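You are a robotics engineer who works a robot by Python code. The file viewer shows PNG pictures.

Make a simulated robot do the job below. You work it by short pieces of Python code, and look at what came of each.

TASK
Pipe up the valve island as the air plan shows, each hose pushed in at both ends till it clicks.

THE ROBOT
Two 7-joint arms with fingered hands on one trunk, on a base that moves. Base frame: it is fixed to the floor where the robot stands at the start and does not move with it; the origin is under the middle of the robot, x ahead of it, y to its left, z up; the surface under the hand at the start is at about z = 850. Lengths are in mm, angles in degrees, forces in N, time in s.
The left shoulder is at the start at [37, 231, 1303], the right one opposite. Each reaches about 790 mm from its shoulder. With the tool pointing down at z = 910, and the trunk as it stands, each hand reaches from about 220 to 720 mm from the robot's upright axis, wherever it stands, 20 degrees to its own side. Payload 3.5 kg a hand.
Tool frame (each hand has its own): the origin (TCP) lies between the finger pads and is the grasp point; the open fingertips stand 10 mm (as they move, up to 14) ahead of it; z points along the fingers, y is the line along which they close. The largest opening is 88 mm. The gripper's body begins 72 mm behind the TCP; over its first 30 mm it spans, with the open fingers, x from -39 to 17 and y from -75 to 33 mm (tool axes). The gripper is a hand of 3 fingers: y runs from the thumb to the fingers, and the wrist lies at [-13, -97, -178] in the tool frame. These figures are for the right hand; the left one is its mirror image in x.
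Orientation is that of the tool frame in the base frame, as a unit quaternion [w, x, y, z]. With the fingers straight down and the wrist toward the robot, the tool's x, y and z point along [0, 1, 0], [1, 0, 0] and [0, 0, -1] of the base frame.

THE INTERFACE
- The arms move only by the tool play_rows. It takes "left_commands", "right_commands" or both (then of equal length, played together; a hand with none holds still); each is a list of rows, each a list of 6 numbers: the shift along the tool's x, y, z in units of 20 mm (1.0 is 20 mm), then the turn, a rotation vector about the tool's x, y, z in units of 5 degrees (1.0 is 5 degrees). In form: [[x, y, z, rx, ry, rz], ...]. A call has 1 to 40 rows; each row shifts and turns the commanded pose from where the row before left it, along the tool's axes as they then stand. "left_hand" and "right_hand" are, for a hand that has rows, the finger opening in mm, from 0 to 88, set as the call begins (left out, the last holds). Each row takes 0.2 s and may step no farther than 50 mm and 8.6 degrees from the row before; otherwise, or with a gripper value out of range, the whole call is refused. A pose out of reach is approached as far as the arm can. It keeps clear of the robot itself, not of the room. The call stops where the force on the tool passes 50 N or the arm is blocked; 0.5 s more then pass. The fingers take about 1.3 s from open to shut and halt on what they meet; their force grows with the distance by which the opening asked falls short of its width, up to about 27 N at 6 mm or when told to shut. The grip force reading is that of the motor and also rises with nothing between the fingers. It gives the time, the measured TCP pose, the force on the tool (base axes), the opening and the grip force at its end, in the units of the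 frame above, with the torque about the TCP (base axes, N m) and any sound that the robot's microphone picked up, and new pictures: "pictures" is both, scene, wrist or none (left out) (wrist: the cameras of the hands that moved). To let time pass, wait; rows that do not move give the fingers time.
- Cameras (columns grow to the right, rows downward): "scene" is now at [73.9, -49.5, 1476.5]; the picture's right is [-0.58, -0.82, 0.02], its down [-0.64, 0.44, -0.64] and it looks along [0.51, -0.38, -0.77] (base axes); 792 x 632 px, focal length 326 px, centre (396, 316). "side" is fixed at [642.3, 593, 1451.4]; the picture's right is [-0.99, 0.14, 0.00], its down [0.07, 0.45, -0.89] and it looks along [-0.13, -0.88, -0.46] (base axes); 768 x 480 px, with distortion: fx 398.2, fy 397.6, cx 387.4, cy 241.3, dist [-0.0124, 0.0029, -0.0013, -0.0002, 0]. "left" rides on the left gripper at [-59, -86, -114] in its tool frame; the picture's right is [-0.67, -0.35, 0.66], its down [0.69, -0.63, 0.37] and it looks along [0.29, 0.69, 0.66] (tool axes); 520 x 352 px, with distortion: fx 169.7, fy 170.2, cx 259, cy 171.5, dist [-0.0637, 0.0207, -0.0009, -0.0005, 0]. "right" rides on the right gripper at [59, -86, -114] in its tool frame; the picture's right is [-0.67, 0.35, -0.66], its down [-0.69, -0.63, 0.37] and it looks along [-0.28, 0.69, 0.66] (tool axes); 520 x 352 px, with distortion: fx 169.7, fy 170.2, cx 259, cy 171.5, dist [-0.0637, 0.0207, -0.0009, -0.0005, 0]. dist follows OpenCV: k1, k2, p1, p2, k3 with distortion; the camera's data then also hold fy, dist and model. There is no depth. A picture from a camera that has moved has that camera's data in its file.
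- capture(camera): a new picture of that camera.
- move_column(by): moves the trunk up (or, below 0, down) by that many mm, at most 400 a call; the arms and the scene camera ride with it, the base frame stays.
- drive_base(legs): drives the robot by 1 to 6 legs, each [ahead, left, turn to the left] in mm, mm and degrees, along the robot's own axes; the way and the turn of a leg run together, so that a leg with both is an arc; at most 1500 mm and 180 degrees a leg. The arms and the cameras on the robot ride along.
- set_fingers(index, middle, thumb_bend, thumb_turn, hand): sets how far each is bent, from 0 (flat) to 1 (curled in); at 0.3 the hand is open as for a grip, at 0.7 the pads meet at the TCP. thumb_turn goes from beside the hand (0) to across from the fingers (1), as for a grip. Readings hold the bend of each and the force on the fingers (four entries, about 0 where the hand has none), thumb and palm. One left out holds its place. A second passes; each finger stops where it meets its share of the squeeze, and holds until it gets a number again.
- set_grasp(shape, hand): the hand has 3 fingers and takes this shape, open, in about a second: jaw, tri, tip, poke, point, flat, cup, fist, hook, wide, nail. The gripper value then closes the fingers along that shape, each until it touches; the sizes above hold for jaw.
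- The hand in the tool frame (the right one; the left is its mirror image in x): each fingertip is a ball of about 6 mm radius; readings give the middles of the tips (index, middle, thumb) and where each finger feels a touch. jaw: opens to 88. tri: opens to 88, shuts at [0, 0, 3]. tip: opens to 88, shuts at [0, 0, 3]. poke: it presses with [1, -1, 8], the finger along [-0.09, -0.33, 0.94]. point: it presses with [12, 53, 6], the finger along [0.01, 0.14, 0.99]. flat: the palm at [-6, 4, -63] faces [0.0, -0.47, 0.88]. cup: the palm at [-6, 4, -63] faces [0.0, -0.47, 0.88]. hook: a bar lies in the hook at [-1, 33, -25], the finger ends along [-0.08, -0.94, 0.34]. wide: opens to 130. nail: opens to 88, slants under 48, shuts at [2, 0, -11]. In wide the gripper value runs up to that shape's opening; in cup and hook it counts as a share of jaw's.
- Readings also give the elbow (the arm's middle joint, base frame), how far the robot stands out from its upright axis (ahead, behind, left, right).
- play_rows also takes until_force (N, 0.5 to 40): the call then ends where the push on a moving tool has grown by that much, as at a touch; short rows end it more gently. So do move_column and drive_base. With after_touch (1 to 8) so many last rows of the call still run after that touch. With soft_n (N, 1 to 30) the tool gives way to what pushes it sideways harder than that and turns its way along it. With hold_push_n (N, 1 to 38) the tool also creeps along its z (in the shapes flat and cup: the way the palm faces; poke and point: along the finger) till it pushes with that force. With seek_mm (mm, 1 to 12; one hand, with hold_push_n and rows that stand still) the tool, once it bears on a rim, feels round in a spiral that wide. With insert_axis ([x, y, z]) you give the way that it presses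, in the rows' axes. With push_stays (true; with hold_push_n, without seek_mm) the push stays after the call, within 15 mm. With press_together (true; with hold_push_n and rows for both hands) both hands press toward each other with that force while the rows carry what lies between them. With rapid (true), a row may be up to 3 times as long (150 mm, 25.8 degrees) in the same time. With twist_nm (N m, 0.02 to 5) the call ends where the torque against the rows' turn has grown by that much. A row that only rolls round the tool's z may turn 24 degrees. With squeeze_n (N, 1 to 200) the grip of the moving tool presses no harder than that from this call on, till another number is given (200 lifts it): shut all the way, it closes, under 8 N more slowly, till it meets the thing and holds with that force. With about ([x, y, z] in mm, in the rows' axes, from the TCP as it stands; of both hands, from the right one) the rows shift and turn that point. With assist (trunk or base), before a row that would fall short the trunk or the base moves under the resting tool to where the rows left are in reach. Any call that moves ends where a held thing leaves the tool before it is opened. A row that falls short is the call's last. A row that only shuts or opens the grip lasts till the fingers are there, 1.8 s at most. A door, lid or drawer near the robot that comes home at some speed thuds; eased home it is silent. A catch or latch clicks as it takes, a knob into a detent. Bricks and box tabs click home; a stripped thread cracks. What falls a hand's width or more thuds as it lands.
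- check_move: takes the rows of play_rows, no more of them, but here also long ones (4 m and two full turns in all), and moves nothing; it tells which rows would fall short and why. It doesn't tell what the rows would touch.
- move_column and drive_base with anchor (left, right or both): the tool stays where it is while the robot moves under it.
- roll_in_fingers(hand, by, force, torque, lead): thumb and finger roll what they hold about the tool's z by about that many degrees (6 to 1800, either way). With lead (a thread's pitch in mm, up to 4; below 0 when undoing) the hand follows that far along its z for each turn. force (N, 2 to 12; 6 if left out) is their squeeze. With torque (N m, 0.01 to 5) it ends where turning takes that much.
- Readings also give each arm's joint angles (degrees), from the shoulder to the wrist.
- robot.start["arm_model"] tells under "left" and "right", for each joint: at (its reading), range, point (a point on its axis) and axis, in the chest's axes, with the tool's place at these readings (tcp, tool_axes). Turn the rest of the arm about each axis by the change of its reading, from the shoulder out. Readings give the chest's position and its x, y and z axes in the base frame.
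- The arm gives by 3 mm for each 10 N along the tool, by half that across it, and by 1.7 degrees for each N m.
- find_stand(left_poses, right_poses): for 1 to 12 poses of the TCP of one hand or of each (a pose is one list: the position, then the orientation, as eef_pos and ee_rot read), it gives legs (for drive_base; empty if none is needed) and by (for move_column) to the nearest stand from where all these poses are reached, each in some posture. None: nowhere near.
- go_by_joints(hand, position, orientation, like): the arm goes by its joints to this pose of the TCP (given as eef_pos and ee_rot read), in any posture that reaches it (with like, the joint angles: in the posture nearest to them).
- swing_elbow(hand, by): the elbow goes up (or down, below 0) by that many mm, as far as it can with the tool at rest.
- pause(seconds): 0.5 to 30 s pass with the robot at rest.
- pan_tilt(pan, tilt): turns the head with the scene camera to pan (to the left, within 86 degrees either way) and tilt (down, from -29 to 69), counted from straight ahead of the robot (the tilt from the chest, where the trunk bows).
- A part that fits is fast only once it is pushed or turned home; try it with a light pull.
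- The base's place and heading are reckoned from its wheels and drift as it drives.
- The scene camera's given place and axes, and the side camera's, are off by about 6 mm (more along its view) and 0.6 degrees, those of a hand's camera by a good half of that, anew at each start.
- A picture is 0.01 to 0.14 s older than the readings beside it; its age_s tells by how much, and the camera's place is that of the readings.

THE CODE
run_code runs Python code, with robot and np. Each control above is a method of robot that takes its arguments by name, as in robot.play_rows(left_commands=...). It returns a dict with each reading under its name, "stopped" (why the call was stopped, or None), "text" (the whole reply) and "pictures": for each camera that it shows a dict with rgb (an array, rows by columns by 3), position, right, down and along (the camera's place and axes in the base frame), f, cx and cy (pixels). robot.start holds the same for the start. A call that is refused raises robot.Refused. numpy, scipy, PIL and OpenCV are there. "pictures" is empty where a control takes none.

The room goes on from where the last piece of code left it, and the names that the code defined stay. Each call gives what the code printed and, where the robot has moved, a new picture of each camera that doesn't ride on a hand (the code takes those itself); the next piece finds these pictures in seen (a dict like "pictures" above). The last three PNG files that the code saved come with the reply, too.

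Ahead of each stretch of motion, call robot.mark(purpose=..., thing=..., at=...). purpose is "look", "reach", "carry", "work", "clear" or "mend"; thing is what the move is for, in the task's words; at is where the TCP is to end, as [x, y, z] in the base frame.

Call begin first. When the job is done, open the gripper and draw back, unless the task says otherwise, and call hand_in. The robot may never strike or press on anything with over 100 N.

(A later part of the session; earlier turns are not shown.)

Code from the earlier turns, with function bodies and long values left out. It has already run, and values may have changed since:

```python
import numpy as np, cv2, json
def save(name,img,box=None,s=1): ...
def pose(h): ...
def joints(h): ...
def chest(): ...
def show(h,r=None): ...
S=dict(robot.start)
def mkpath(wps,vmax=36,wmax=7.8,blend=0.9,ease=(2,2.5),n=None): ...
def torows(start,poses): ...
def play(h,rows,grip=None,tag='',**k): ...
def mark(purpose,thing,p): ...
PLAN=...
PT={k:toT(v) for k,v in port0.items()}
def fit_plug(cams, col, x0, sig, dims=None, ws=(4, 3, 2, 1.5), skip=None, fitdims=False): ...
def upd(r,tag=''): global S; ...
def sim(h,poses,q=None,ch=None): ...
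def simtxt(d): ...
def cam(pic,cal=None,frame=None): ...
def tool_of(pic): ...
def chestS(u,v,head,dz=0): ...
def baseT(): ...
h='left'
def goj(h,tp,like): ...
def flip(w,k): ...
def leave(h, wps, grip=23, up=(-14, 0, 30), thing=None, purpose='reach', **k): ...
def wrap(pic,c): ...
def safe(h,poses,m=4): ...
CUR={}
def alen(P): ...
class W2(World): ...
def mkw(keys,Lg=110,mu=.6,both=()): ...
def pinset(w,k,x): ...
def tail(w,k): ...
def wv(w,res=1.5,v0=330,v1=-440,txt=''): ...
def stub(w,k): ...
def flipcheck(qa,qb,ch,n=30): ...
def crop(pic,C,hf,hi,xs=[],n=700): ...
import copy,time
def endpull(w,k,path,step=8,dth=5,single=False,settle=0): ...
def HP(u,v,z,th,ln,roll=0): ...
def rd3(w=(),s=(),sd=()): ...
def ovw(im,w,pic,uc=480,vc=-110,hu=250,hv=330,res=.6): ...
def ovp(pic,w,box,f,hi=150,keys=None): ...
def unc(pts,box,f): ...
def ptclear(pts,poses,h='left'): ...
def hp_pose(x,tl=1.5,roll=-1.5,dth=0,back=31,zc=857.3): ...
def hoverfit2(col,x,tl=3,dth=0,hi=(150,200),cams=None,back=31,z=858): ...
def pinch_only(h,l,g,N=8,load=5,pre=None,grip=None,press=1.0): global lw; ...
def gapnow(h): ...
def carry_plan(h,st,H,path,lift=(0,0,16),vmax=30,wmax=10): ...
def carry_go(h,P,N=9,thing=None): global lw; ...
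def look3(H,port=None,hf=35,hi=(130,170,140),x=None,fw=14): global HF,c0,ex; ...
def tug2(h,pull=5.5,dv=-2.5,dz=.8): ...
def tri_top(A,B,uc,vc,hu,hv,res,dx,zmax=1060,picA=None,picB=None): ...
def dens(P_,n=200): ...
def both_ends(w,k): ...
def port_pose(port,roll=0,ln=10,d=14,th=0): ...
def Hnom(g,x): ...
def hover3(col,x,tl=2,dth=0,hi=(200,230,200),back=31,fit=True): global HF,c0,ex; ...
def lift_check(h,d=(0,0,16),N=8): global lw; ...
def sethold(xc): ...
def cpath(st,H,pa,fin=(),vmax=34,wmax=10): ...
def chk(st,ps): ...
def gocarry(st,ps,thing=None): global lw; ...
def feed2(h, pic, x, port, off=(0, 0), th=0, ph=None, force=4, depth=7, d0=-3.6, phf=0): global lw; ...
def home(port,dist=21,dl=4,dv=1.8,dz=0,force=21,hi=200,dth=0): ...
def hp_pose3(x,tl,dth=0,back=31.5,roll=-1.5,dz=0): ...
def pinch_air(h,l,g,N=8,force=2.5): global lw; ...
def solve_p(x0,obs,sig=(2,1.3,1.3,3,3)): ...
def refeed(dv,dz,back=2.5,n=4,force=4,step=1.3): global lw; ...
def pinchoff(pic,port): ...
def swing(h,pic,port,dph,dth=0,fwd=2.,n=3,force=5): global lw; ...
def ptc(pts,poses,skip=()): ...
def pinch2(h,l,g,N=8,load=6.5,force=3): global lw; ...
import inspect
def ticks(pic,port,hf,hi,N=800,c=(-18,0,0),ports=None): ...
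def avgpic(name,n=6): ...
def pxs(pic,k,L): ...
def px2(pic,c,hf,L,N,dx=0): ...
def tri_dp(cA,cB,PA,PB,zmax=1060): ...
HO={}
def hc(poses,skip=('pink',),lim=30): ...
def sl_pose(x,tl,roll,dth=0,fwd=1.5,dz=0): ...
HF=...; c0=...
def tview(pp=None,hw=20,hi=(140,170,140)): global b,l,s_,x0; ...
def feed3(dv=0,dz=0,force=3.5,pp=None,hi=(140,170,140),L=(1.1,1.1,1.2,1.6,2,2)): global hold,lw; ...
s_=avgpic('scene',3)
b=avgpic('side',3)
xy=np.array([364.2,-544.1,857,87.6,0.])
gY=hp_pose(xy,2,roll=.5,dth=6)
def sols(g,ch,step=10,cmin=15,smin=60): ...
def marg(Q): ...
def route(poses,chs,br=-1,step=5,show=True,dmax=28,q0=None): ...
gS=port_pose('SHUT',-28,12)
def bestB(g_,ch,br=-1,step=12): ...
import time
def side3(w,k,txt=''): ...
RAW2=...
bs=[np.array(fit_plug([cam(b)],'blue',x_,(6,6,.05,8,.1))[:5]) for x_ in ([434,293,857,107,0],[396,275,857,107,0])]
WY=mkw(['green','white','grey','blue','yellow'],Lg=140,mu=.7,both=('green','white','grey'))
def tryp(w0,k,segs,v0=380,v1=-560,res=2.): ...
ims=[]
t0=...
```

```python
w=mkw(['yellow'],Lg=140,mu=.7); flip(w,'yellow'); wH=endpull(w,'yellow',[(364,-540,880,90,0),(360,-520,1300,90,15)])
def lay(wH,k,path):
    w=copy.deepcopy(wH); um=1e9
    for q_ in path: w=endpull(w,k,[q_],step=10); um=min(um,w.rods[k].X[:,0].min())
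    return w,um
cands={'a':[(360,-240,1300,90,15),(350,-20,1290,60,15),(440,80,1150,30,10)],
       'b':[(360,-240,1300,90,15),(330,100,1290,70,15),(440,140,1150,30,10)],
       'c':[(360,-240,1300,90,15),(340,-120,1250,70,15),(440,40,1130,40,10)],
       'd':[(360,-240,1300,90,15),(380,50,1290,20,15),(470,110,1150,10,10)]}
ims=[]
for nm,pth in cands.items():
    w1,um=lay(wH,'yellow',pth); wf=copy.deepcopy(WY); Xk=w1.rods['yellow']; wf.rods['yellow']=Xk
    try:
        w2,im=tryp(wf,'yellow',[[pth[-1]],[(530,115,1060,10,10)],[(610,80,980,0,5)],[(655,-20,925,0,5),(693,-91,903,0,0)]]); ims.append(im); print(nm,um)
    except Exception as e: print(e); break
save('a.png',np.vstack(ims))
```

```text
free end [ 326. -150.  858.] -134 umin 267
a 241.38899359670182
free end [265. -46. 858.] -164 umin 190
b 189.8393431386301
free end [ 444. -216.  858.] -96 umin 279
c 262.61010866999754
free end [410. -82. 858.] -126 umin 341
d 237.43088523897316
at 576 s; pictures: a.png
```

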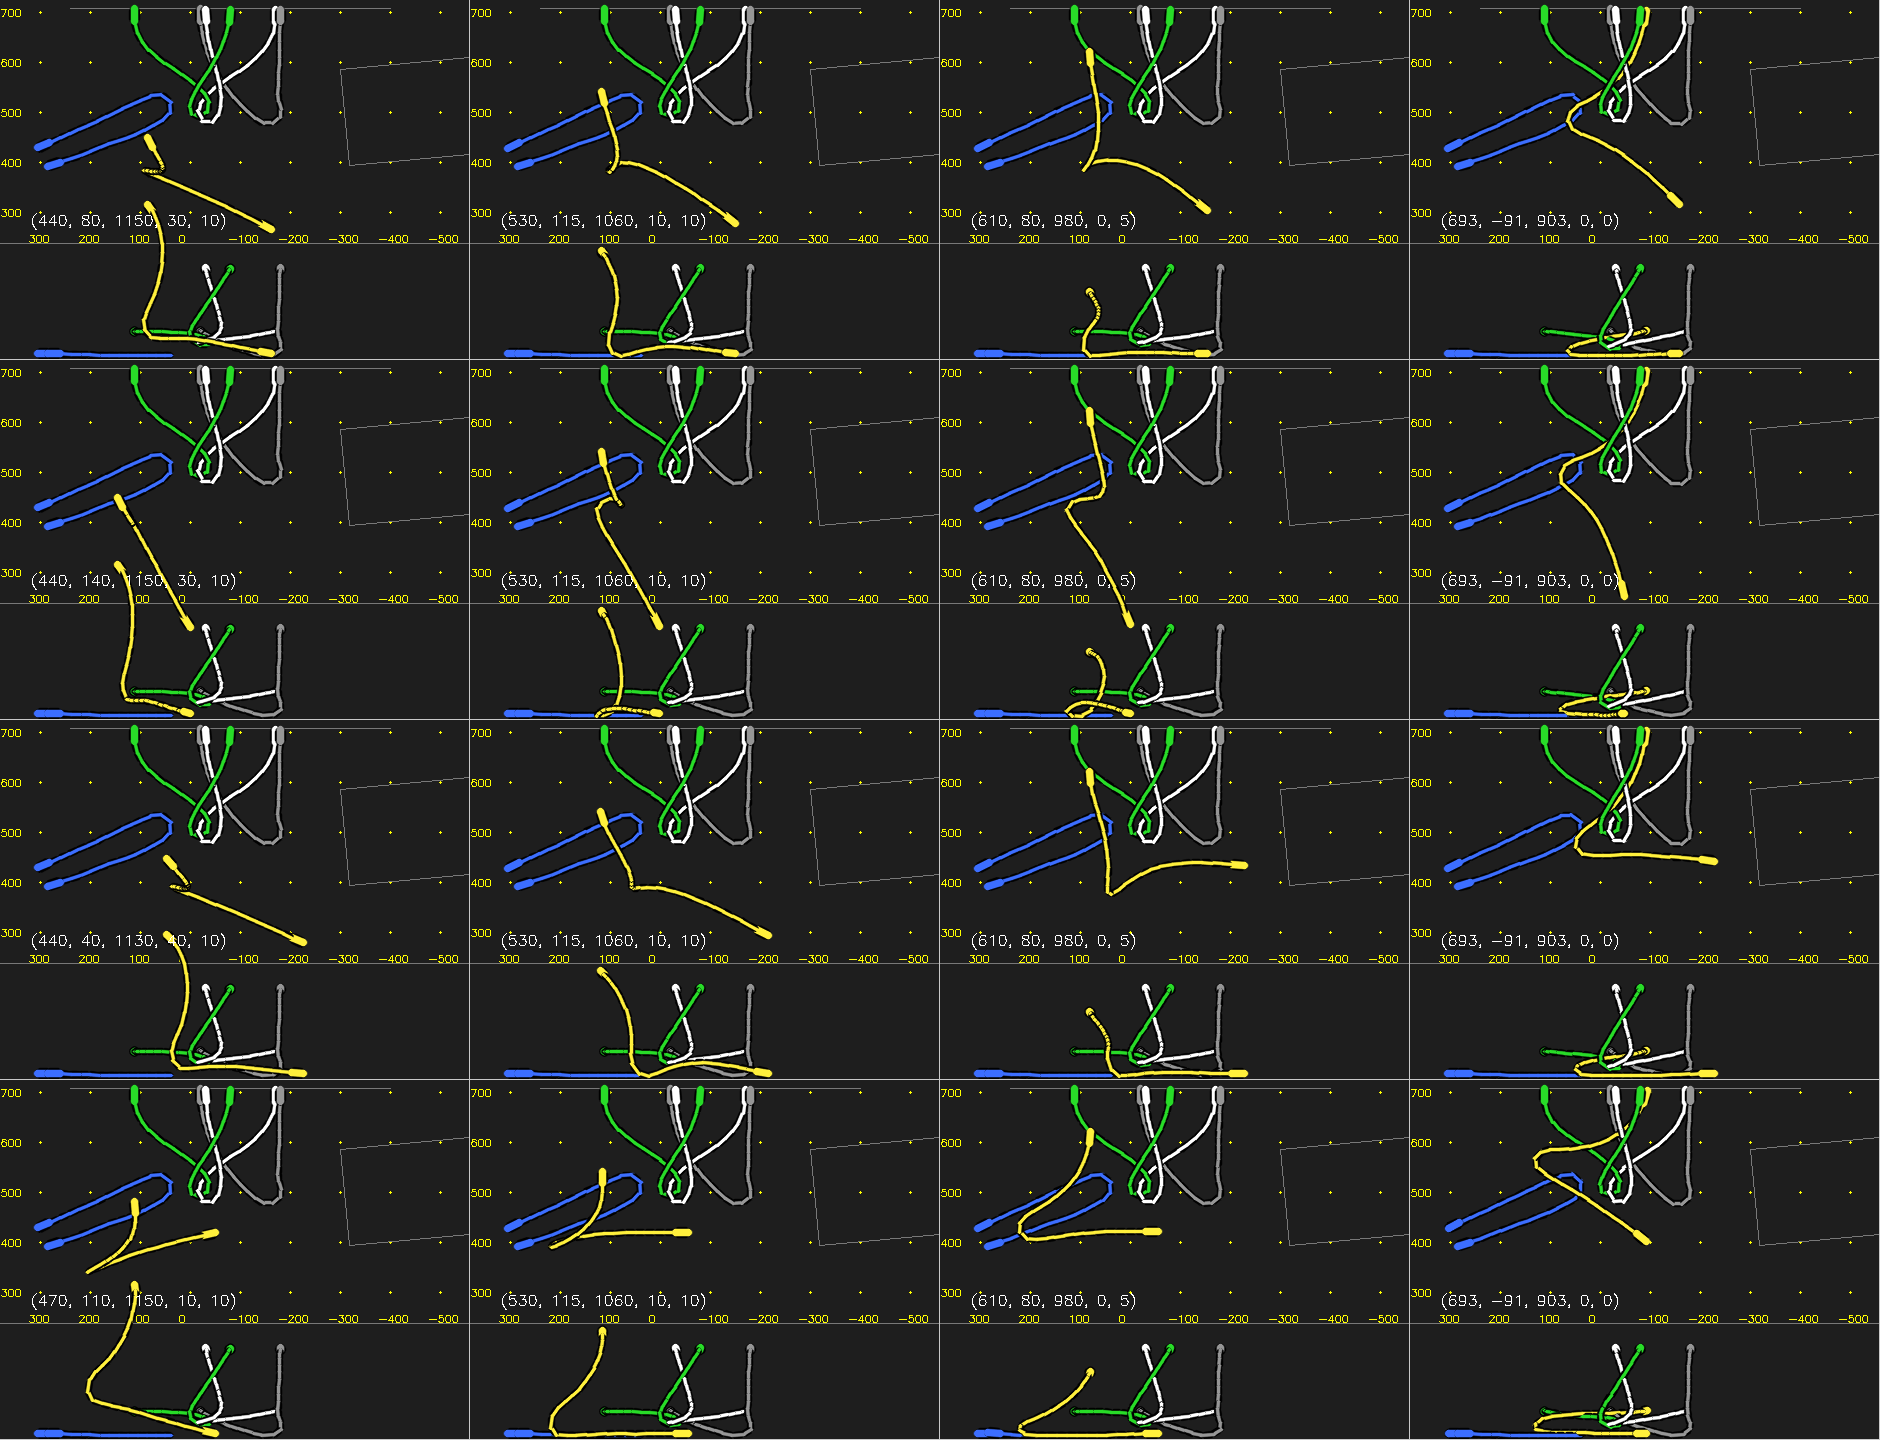

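```python
def fmap(ch,z,ths,us,vs,ln=15,roll=0,br=-1):
    print('z',z,'v',vs)
    for th in ths:
        for u in us:
            o=[]
            for v in vs:
                q,sc=bestB(HP(u,v,z,th,ln,roll),ch,br); o.append('      --      ' if q is None else '%3d(%4d,%4d)'%(sc,q[4],q[6]))
            print(' th',th,'u',u,' '.join(o))
ch=chestS(0,130,-46.3,-40)
fmap(ch,1220,(85,50,15),(360,430,500),(150,75,0,-100,-200,-300))
fmap(ch,1080,(30,0),(430,500,570),(150,75,0,-100))
```

```text
z 1220 v (150, 75, 0, -100, -200, -300)
 th 85 u 360       --         3( 160, 151)   6( 157, 152)   9( 154, 137)   8( 155, 155)       --      
 th 85 u 430   8( 151, 122)  11( 152, 147)  17( 146, 137)  17( 146, 137)  19( 144, 134)       --      
 th 85 u 500  18( 141, 118)  21( 142, 137)  25( 138, 131)  25( 138, 132)  24( 139, 114)       --      
 th 50 u 360       --             --        13( 136, 114)  29( 134, 123)  36( 127, 112)  35( 125,  92)
 th 50 u 430   6( 149, 102)   8( 146, 118)  18( 143, 127)  36( 125, 107)  41( 122,  97)  28( 128,  78)
 th 50 u 500  16( 136,  88)  18( 136, 104)  26( 126, 101)  44( 118,  96)  50( 113,  89)   7( 100,  64)
 th 15 u 360       --         5( 142,  50)   9( 139,  96)  24( 122,  87)  46( 112,  80)  52( 108,  62)
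 th 15 u 430   6( 145,  25)  13( 134,  46)  17( 131,  77)  31( 118,  75)  52( 108,  64)  46( 110,  48)
 th 15 u 500  17( 139,  17)  25( 131,  32)  27( 128,  67)  41( 113,  56)  56( 107,  49)  32( 116,  31)
z 1080 v (150, 75, 0, -100)
 th 30 u 430       --             --         3( 113, 104)  20( 103, 102)
 th 30 u 500       --         8(  94,  63)  14( 107,  85)  29(  93,  80)
 th 30 u 570  15( 107,  47)  22(  96,  46)  26(  95,  61)  41(  88,  62)
 th 0 u 430       --             --         9(  98,  34)  21(  99,  55)
 th 0 u 500   7( 142, -36)  13( 110,  14)  17( 104,  29)  31(  96,  37)
 th 0 u 570  22( 123, -18)  29( 122,  -9)  32( 106,  14)  45(  96,  21)
at 576 s; pictures: none, as the robot has not moved
```

```python
cands={'e':[(364,-540,880,90,0),(365,-490,1230,60,15),(365,-210,1230,60,15),(430,-30,1230,35,15),(510,75,1150,12,12)],
       'f':[(364,-540,880,90,0),(365,-470,1290,50,25),(365,-190,1290,50,25),(410,-20,1280,30,25),(500,80,1160,10,15)]}
ims=[]
for nm,pth in cands.items():
    w=mkw(['yellow'],Lg=140,mu=.7); flip(w,'yellow'); w1,um=lay(w,'yellow',pth[:3]); print(w1.rods['yellow'].X[0].round()); wf=copy.deepcopy(WY); wf.rods['yellow']=w1.rods['yellow']
    w2,im=tryp(wf,'yellow',[[pth[3]],[pth[4]],[(595,105,1050,0,10),(630,70,975,0,5)],[(660,-20,925,0,5),(693,-91,903,0,0)]]); ims.append(im); print(nm,um)
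save('a.png',np.vstack(ims))
for dz in (-40,-70,-100):
    ch=chestS(0,-151,-46.3,dz); p1=[gY]+mkpath([gY,HP(362,-570,930,92,4),HP(352,-530,1100,75,12),HP(345,-495,1275,45,22)],vmax=22,wmax=4,ease=(1,1)); print(dz,end=' '); route(p1,[ch]*len(p1))
    ch=chestS(0,130,-46.3,dz); w_=[HP(345,-214,1275,45,22),HP(385,-38,1265,25,22),HP(470,70,1152,5,15),HP(565,100,1046,-5,12,-8),HP(600,66,975,-5,12,-22),HP(628,-25,925,-5,12,-28),gS]
    p2=[w_[0]]+mkpath(w_,vmax=22,wmax=4,ease=(1,1)); route(p2,[ch]*len(p2))
```

```text
[ 272. -439.  858.]
free end [ 422. -154.  858.] -111 umin 352
e 271.6391186137167
[ 302. -375.  858.]
free end [ 455. -150.  858.] -104 umin 291
f 272.05406887099326
-40 margin 22 [87, -1, -87, 41, 91, -109, 148] [127, 17, -110, 71, 132, -103, 133] [127, 31, -75, 75, 132, -137, 110]
margin 11 [127, 31, -75, 75, 132, -137, 110] [27, 66, 21, 130, 125, -123, 41] [47, 3, 54, 76, 65, -100, -50]
-70 margin 22 [102, 0, -112, 46, 116, -96, 147] [132, 17, -114, 69, 137, -102, 129] [132, 30, -78, 69, 134, -135, 104]
margin 14 [132, 30, -78, 69, 134, -135, 104] [22, 86, 19, 127, 124, -98, 30] [42, 64, -40, 79, 118, -27, -47]
-100 margin 22 [107, 2, -114, 50, 121, -96, 147] [132, 18, -109, 67, 138, -108, 129] [137, 29, -83, 62, 137, -133, 98]
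margin 18 [137, 29, -83, 62, 137, -133, 98] [32, 84, 17, 124, 130, -108, 35] [47, 69, -46, 82, 121, -25, -44]
at 576 s; pictures: a.png
```

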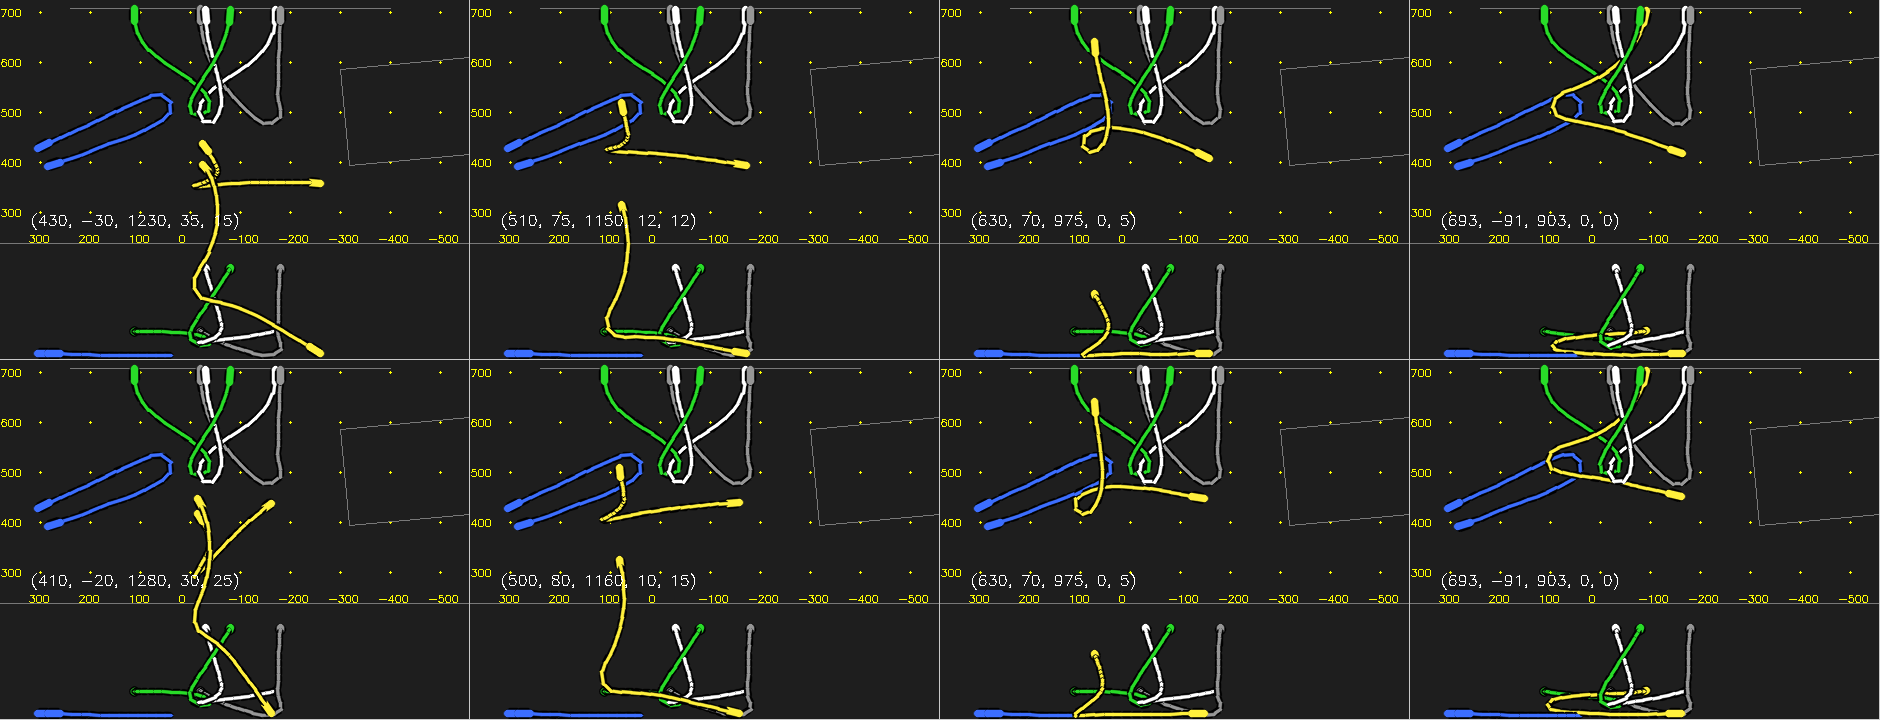

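```python
THING='yellow hose, first end'
ch0=chest(); st=pose(h)
hovY=(gY[0]+[0,0,22],gY[1])
for P1 in ([600,-230,1130,-8,5],[540,-215,1190,-8,5],[500,-230,1230,0,10]):
    rows,poses,ok=leave(h,[HP(630,-262,1075,-6,7),HP(*P1)],up=(-10,0,22),vmax=40,wmax=10)
    d=sim(h,poses); qa=np.array(d['Q'][-1]) if 'Q' in d else None
    if qa is None: print(d.keys()); break
    for zt in (1020,1100):
        tp=HP(gY[0][0]-5,gY[0][1]+5,zt,93.6,2,.5); Q=sols(tp,ch0,step=8); Q=Q[Q[:,5]<0]
        for qb in Q[::2]:
            QQ,a,b_,s,P_=flipcheck(qa,qb,ch0); print(P1,zt,qb.round().astype(int).tolist(),'arm',round(a.min()),'hand',round(b_.min()),'self',round(s.min()),'zmax',round(P_[:,2].max()),'umax',round(P_[:,0].max()))
```

```text
6 rows;  | err 0.000 arm 75(row 0) hand 33 self 270 limit 47 q4min 75 q6min 70 dq 6 end [30, 76, -19, 96, -106, 79, 122] (34, 'island', 3)
[600, -230, 1130, -8, 5] 1020 [73, -8, -49, 38, 58, -122, 141] arm 32 hand -14 self 124 zmax 1228 umax 647
[600, -230, 1130, -8, 5] 1020 [89, -3, -93, 39, 99, -106, 146] arm 28 hand 8 self 142 zmax 1185 umax 600
[600, -230, 1130, -8, 5] 1020 [105, -10, -139, 38, 141, -82, 135] arm 11 hand 3 self 122 zmax 1139 umax 600
[600, -230, 1130, -8, 5] 1100 [73, -11, -28, 47, 51, -142, 143] arm 64 hand 26 self 122 zmax 1303 umax 685
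[600, -230, 1130, -8, 5] 1100 [89, 2, -72, 48, 96, -127, 153] arm 76 hand 36 self 153 zmax 1260 umax 602
[600, -230, 1130, -8, 5] 1100 [105, 2, -107, 48, 121, -103, 146] arm 70 hand 45 self 144 zmax 1225 umax 600
9 rows;  | err 0.000 arm 74(row 0) hand 33 self 259 limit 32 q4min 75 q6min 70 dq 6 end [25, 84, -9, 112, -102, 81, 133] (33, 'island', 3)
[540, -215, 1190, -8, 5] 1020 [73, -8, -49, 38, 58, -122, 141] arm 47 hand -12 self 124 zmax 1294 umax 654
[540, -215, 1190, -8, 5] 1020 [89, -3, -93, 39, 99, -106, 146] arm 47 hand 17 self 142 zmax 1247 umax 546
[540, -215, 1190, -8, 5] 1020 [105, -10, -139, 38, 141, -82, 135] arm 32 hand 28 self 122 zmax 1203 umax 540
[540, -215, 1190, -8, 5] 1100 [73, -11, -28, 47, 51, -142, 143] arm 75 hand 27 self 122 zmax 1367 umax 695
[540, -215, 1190, -8, 5] 1100 [89, 2, -72, 48, 96, -127, 153] arm 94 hand 44 self 153 zmax 1319 umax 597
[540, -215, 1190, -8, 5] 1100 [105, 2, -107, 48, 121, -103, 146] arm 92 hand 86 self 144 zmax 1280 umax 540
10 rows;  | err 0.000 arm 74(row 0) hand 33 self 195 limit 17 q4min 75 q6min 70 dq 8 end [31, 87, -8, 124, -113, 83, 155] (34, 'island', 3)
[500, -230, 1230, 0, 10] 1020 [73, -8, -49, 38, 58, -122, 141] arm 73 hand 8 self 124 zmax 1367 umax 621
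[500, -230, 1230, 0, 10] 1020 [89, -3, -93, 39, 99, -106, 146] arm 85 hand 56 self 142 zmax 1307 umax 500
[500, -230, 1230, 0, 10] 1020 [105, -10, -139, 38, 141, -82, 135] arm 78 hand 72 self 122 zmax 1251 umax 500
[500, -230, 1230, 0, 10] 1100 [73, -11, -28, 47, 51, -142, 143] arm 92 hand 53 self 122 zmax 1446 umax 664
[500, -230, 1230, 0, 10] 1100 [89, 2, -72, 48, 96, -127, 153] arm 117 hand 75 self 153 zmax 1384 umax 555
[500, -230, 1230, 0, 10] 1100 [105, 2, -107, 48, 121, -103, 146] arm 129 hand 117 self 144 zmax 1334 umax 500
at 576 s; pictures: none, as the robot has not moved
```

```python
rows,poses,ok=leave(h,[HP(630,-262,1075,-6,7),HP(515,-222,1215,-5,8)],up=(-10,0,22),vmax=42,wmax=10)
print(safe(h,poses),hc(poses[1:]))
mark('clear','pink hose',poses[-1][0]); r=play(h,[[0]*6]+rows,grip=20,rapid=True)
tp=HP(gY[0][0]-5,gY[0][1]+8,1110,93.6,2,.5); Q=sols(tp,chest(),step=4); Q=Q[Q[:,5]<0]; qb=Q[np.abs(Q[:,0]-103).argmin()]
QQ,a,b_,s,P_=flipcheck(joints(h),qb,chest()); print(qb.round(),a.min(),b_.min(),s.min())
if min(a.min(),b_.min())>70:
    mark('reach',THING,tp[0]); r=goj(h,tp,qb)
```

```text
9 rows;  | err 0.000 arm 75(row 0) hand 33 self 222 limit 24 q4min 75 q6min 70 dq 8 end [27, 86, -7, 119, -107, 81, 144] (34, 'island', 3)
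  clear (34, 'island', 3) wrist 84.0 
True {}
left T [ 513.1 -223.7 1215.7] q [  26.   87.   -7.  119. -105.   80.  144.] elbow [ 452.  148. 1313.] F [ 0.3  0.3 -0.2] w 21.4 gf 0.0 t 580.6
   {"left joints allow a turn about the tool's z of": [330.0, -20.0]}
[ 101.    5.  -96.   49.  114. -111.  149.] 120.31858008045191 89.99335165794156 151.34886027679318
left T [ 360.5 -568.1 1110.1] q [ 100.    6.  -95.   52.  113. -112.  151.] elbow [ 320. -290. 1355.] F [-0.2 -0.4  0. ] w 21.4 gf 0.0 t 584.6
at 585 s; pictures: scene, side
```

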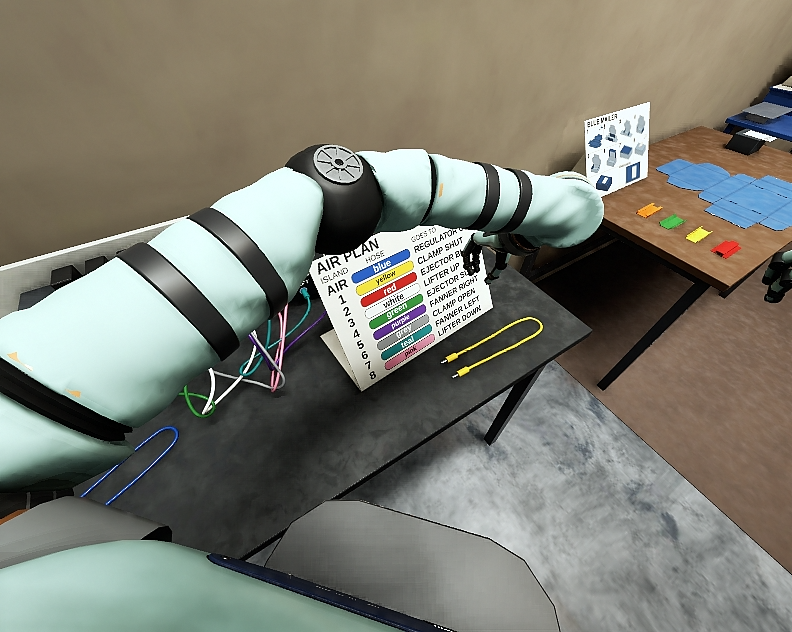

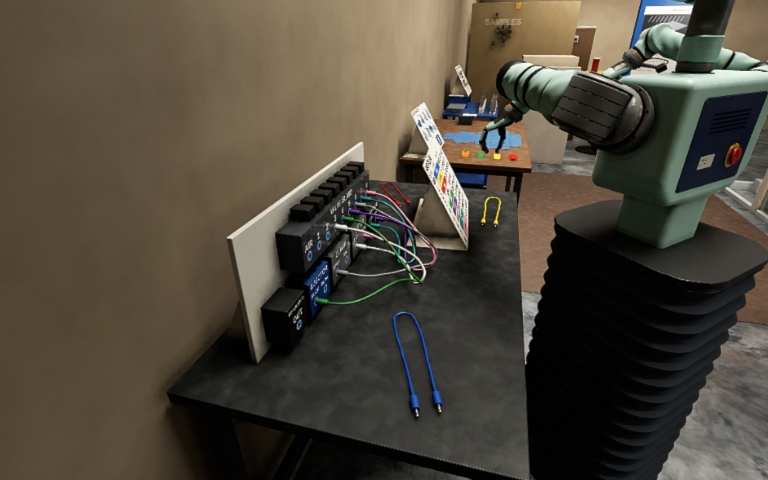

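```python
mark('reach',THING,hovY[0])
r=upd(robot.move_column(by=-80)); show(h,r); print(S['chest position'],baseT())
st=pose(h); ps=mkpath([st,hovY],vmax=34,wmax=6,ease=(2,2.5)); print(chk(st,ps+[gY]),simtxt(sim(h,ps+[gY])))
if safe(h,ps):
    r=play(h,torows(st,ps),pictures='wrist'); lw=wrap(r['pictures'][h],h); l=lw; s_=avgpic('scene',2); b=avgpic('side',2)
    xs=hover3('yellow',xy,2,6,hi=(230,255,255))
```

```text
left T [ 360.9 -567.7 1030.8] q [ 103.   10.  -91.   59.  114. -118.  157.] elbow [ 348. -294. 1270.] F [0. 0. 0.] w 21.4 gf 0.1 t 586.3
[-63.2, -135.6, 1226.0] (np.float64(-0.6777374936883049), np.float64(-151.29001466418796), np.float64(-46.301236821599005))
every row is in reach
left fingertips at the last pose, as now bent (base frame): [[116.0, -685.0, 857.0], [121.0, -671.0, 858.0], [87.0, -668.0, 858.0]] err 0.000 arm 157(row 7) hand 21 self 120 limit 12 q4min 24 q6min 94 dq 9 end [84, -10, -98, 24, 93, -95, 139]
  clear (37, 'plan', 6) wrist 462.6 
left T [ 365.2 -574.   881.4] q [ 86.  -5. -97.  35.  95. -99. 145.] elbow [ 297. -305. 1169.] F [0.5 0.1 0.3] w 21.4 gf 0.1 t 588.7
   {"left joints allow a turn about the tool's z of": [90.0, 0.0]}
scene fit [ 361.1 -546.2  857.    88.3   -0. ]
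  hose 35 [ 359.4 -581.2  858.9] side offset 0.6
  hose 50 [ 366.1 -596.4  846.7] side offset -6.5
at 589 s; pictures: scene, side, a.png
```

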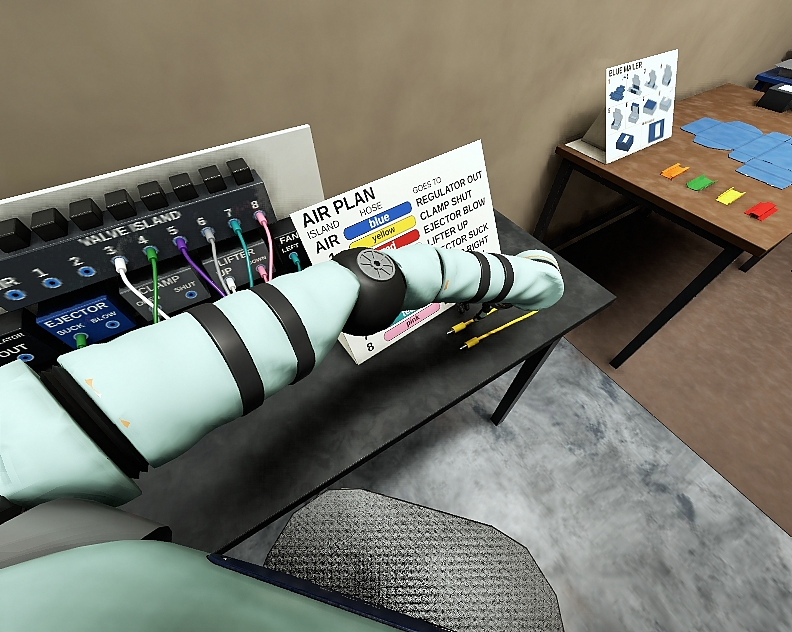

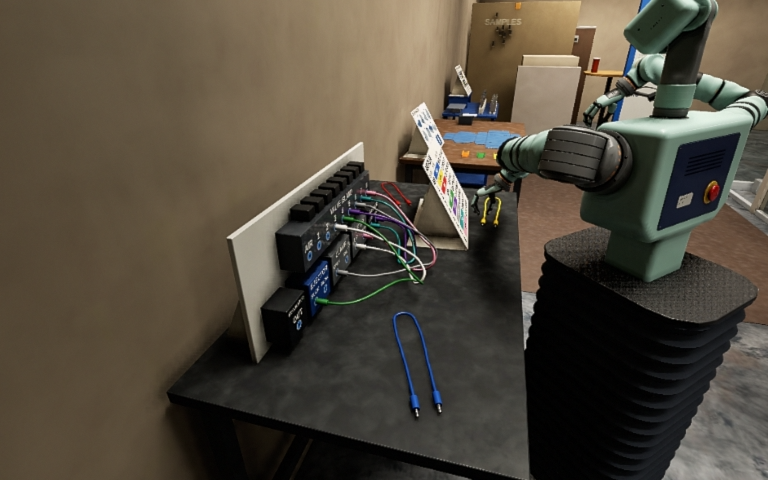

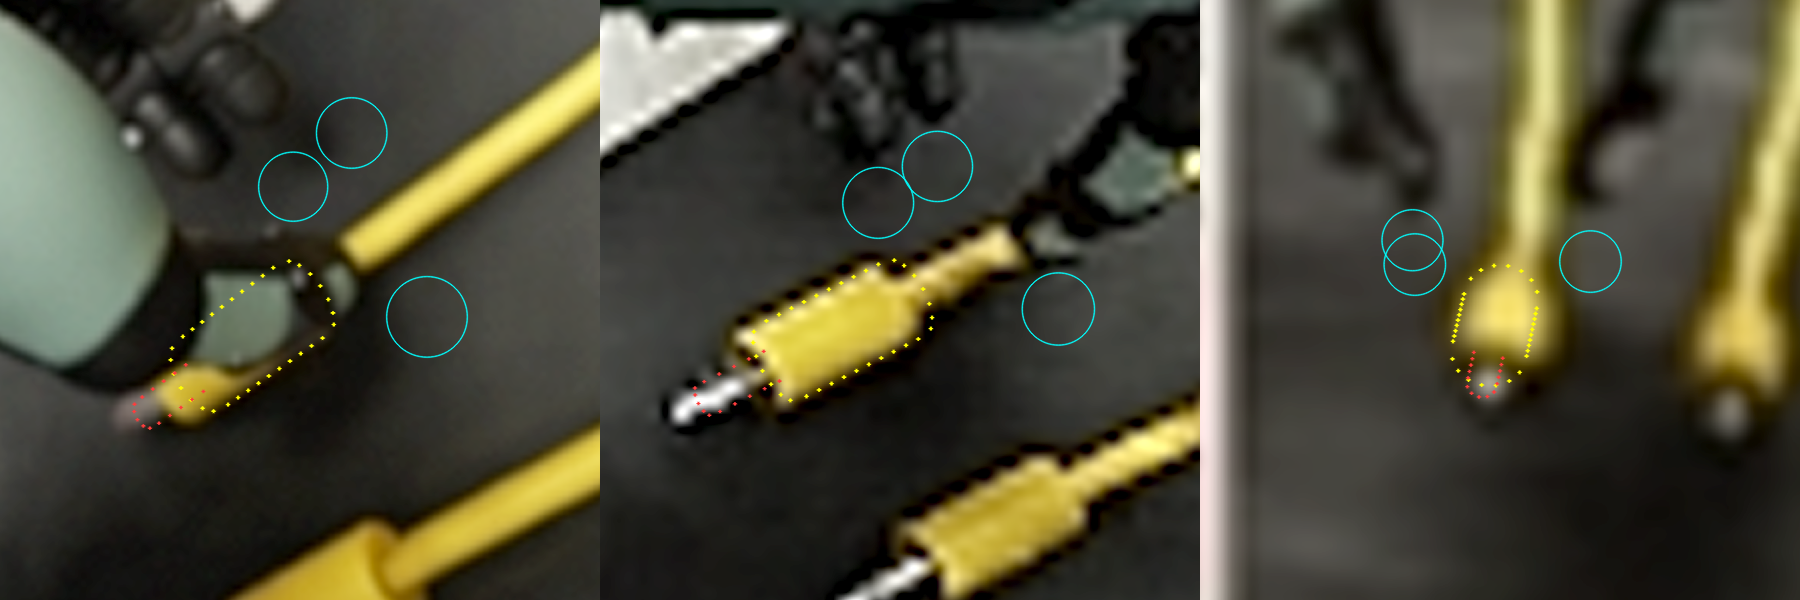

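```python
port='SHUT'
xq=solve_p(np.array([362,-544,857.2,88,0]),rd3(w=[('pt',168,398,13,1.),('ln',125,414,.8),('ln',355,252,.6)],s=[('pt',897,295,-13,1.),('pt',760,368,13,1.),('pt',678,413,28,1.2),('ln',1000,243,1.2)],sd=[('ln',1530,220,1.5),('ln',1488,390,1.5)]),sig=(4,4,.3,5,.5))
g=hp_pose(xq,2,roll=.5,dth=6); print(g[0].round(1)); st=tool_of(l); print(chk(st,[g,(g[0]+[0,0,-6],g[1])]))
tp=np.array(S[h+'_fingertips']); ex=[(g[0]+g[1]@t,6) for t in tp]
save('a.png',np.hstack([crop(p_,c0,f_,h_,[xq],600) for p_,f_,h_ in zip((l,s_,b),HF,(230,255,255))]))
```

```text
x [ 361.4 -541.8  857.6   88.2   -0. ] d [-0.6  2.2  0.4  0.2 -0. ] res [ 2.3 -2.6  1.9  1.1 -2.3  1.7 -0.6  0.3  0.5 -0.7  0.4 -1.7 -1.3] tip [-345.7 -422.8  -45.2]
[ 363.  -572.7  860.9]
every row is in reach
left fingertips at the last pose, as now bent (base frame): [[113.0, -681.0, 852.0], [118.0, -668.0, 852.0], [84.0, -666.0, 853.0]]
at 589 s; pictures: scene, side, a.png
```

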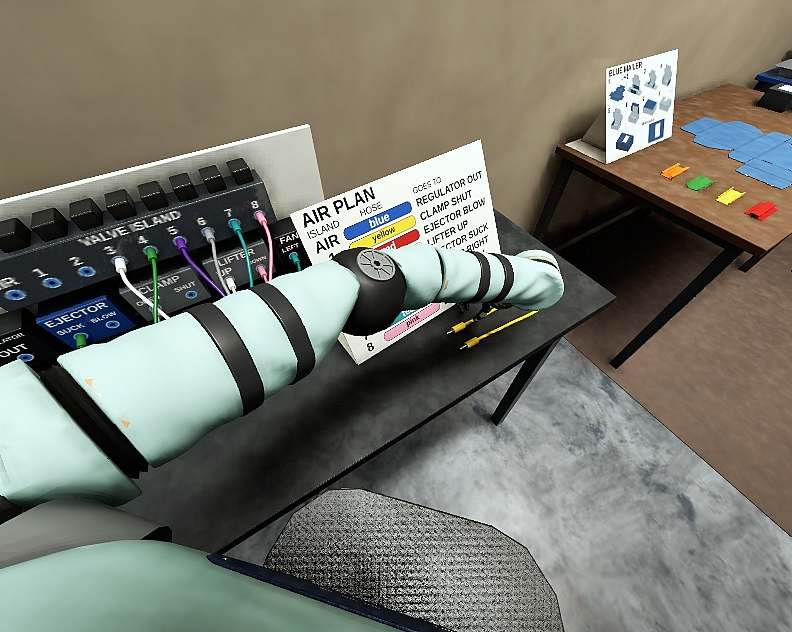

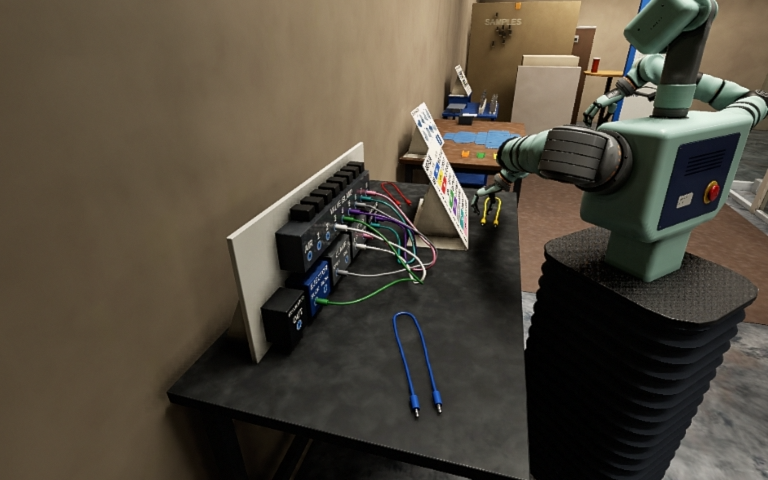

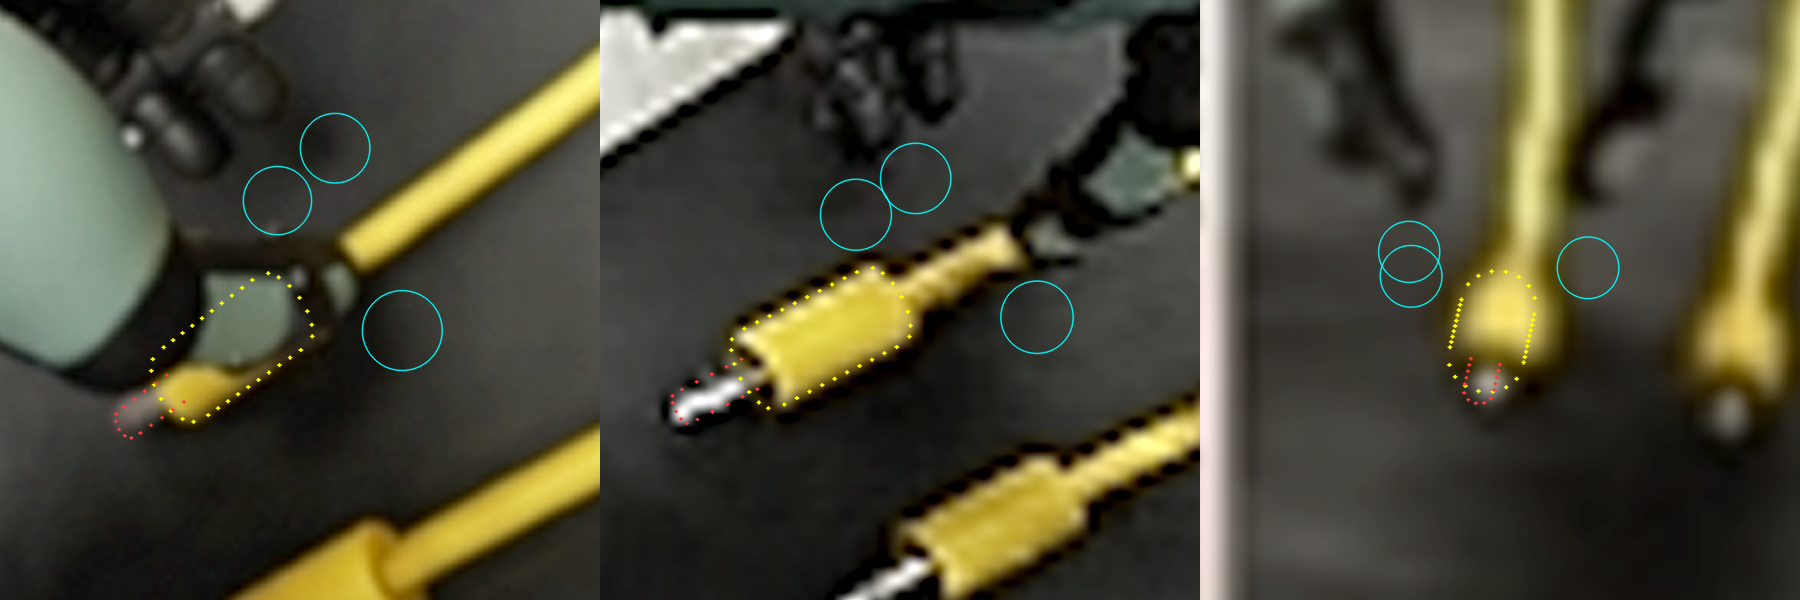

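```python
xq[1]-=.8; g=hp_pose(xq,2,roll=.5,dth=6); mark('reach',THING,g[0])
ok=pinch2(h,l,g); print(ok)
l=lw; ex=[]; save('a.png',crop(l,c0,50,230,[xq],600))
```

```text
left T [ 362.3 -574.1  860.4] q [ 84.  -9. -97.  28.  92. -96. 142.] elbow [ 281. -304. 1151.] F [0.3 0.  1.8] w 20.3 gf 0.0 t 591.5
  STOPPED stopped in row 10 (left hand): the force on the tool changed by as much as was asked; the commanded pose now lies on the row's line, as far along as the tool got
   {'left_touch': [[-7.3, 15.8, 10.5], None, None], "left joints allow a turn about the tool's z of": [90.0, 0.0], 'stopped in row 10 (left hand)': "the force on the tool changed by as much as was asked; the commanded pose now lies on the row's line, as far along as the tool got"}
  F [1.9, 0.0, 0.0] tips [[-4.1, 15.8, 4.0], [9.0, 15.9, 2.8], [0.0, -17.9, 2.1]] touch-tip [[-3.2, 0.0, 6.5], None, None]
  off [-0.6 -0.5 -0.5]
left T [ 362.2 -574.3  860.7] q [ 84.  -9. -97.  27.  92. -96. 141.] elbow [ 276. -304. 1151.] F [ 1.7 -0.3  6.6] w 0.1 gf 6.4 t 592.8
   {'left_mean force': [1.58, -0.36, 5.86], 'left_touch': [None, [6.6, 1.9, 10.4], [-2.9, -14.6, 11.5]], 'right_mean force': [0.27, 0.29, 0.07], "left joints allow a turn about the tool's z of": [90.0, 0.0]}
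  F [0.0, 5.0, 0.3] tips [[-6.2, 3.7, 4.6], [9.7, 2.6, 4.1], [0.1, -12.0, 3.4]] touch-tip [None, [-3.1, -0.7, 6.3], [-3.0, -2.6, 8.1]]
  dz -1.6 gap 15.2 tip heights [4.9, 5.9, 6.4] Fz 5.86 bend [0.69, 0.7, 0.69, 1.0]
True
at 593 s; pictures: scene, side, a.png
```

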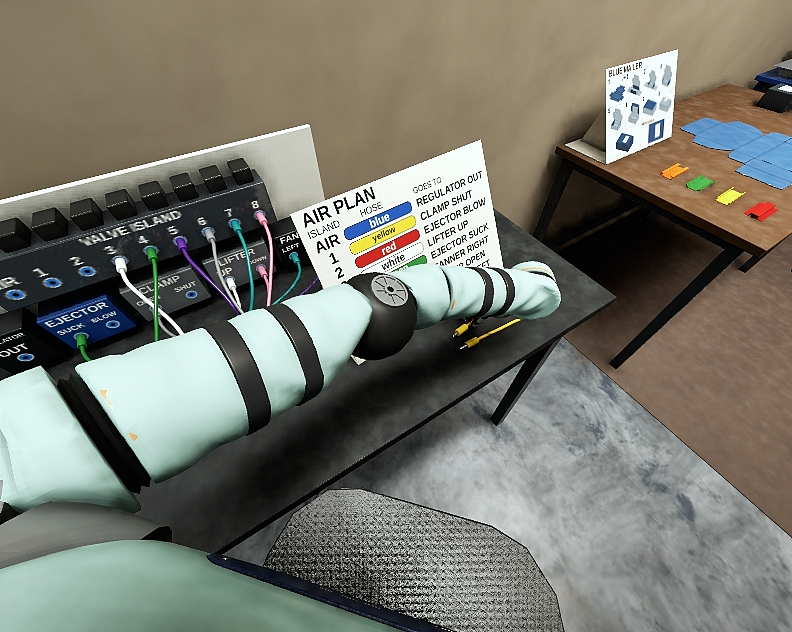

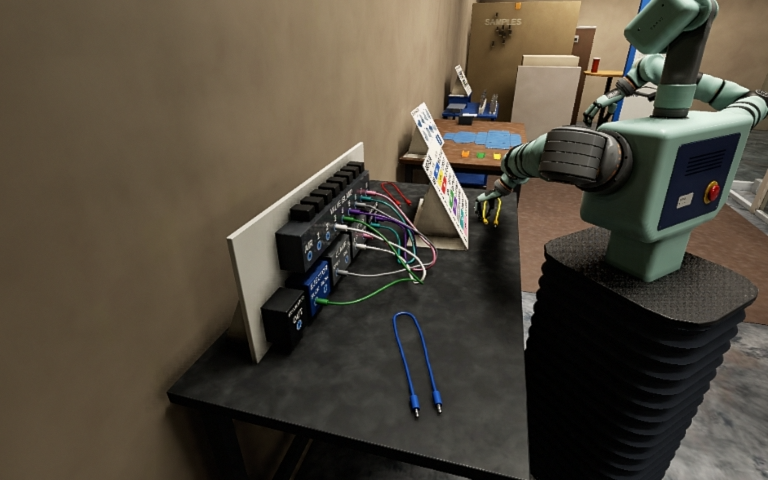

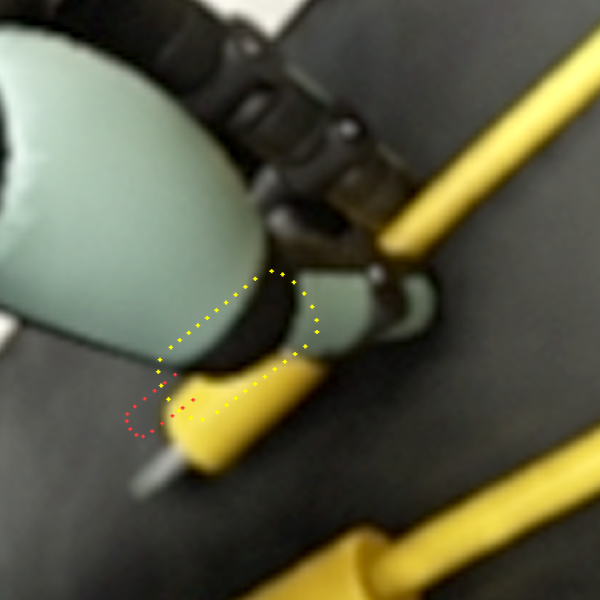

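```python
H=Hnom(pose(h),xq); mark('carry',THING,pose(h)[0]+[0,6,20]); print(lift_check(h,(0,6,20)))
l=lw; s_=avgpic('scene',2); b=avgpic('side',2); x0=look3(H,None,40,(220,255,230),fw=0); print(S[h+'_bend'])
```

```text
left T [ 361.2 -567.3  877.3] q [  86.   -3.  -96.   40.   94. -101.  149.] elbow [ 307. -304. 1168.] F [0.2 0.6 0.4] w 0.1 gf 8.0 t 593.9
   {"left joints allow a turn about the tool's z of": [90.0, 0.0]}
  F [0.0, 0.0, 0.1] tips [[-4.5, 5.2, 3.4], [8.6, 4.0, 4.1], [0.6, -11.0, 2.9]] touch-tip [None, None, None]
  gap 15.7
True
nominal [ 355.1 -536.3  874.2   99.2    0.7] tip 
[0.68, 0.7, 0.7, 1.0]
at 594 s; pictures: scene, side, a.png
```

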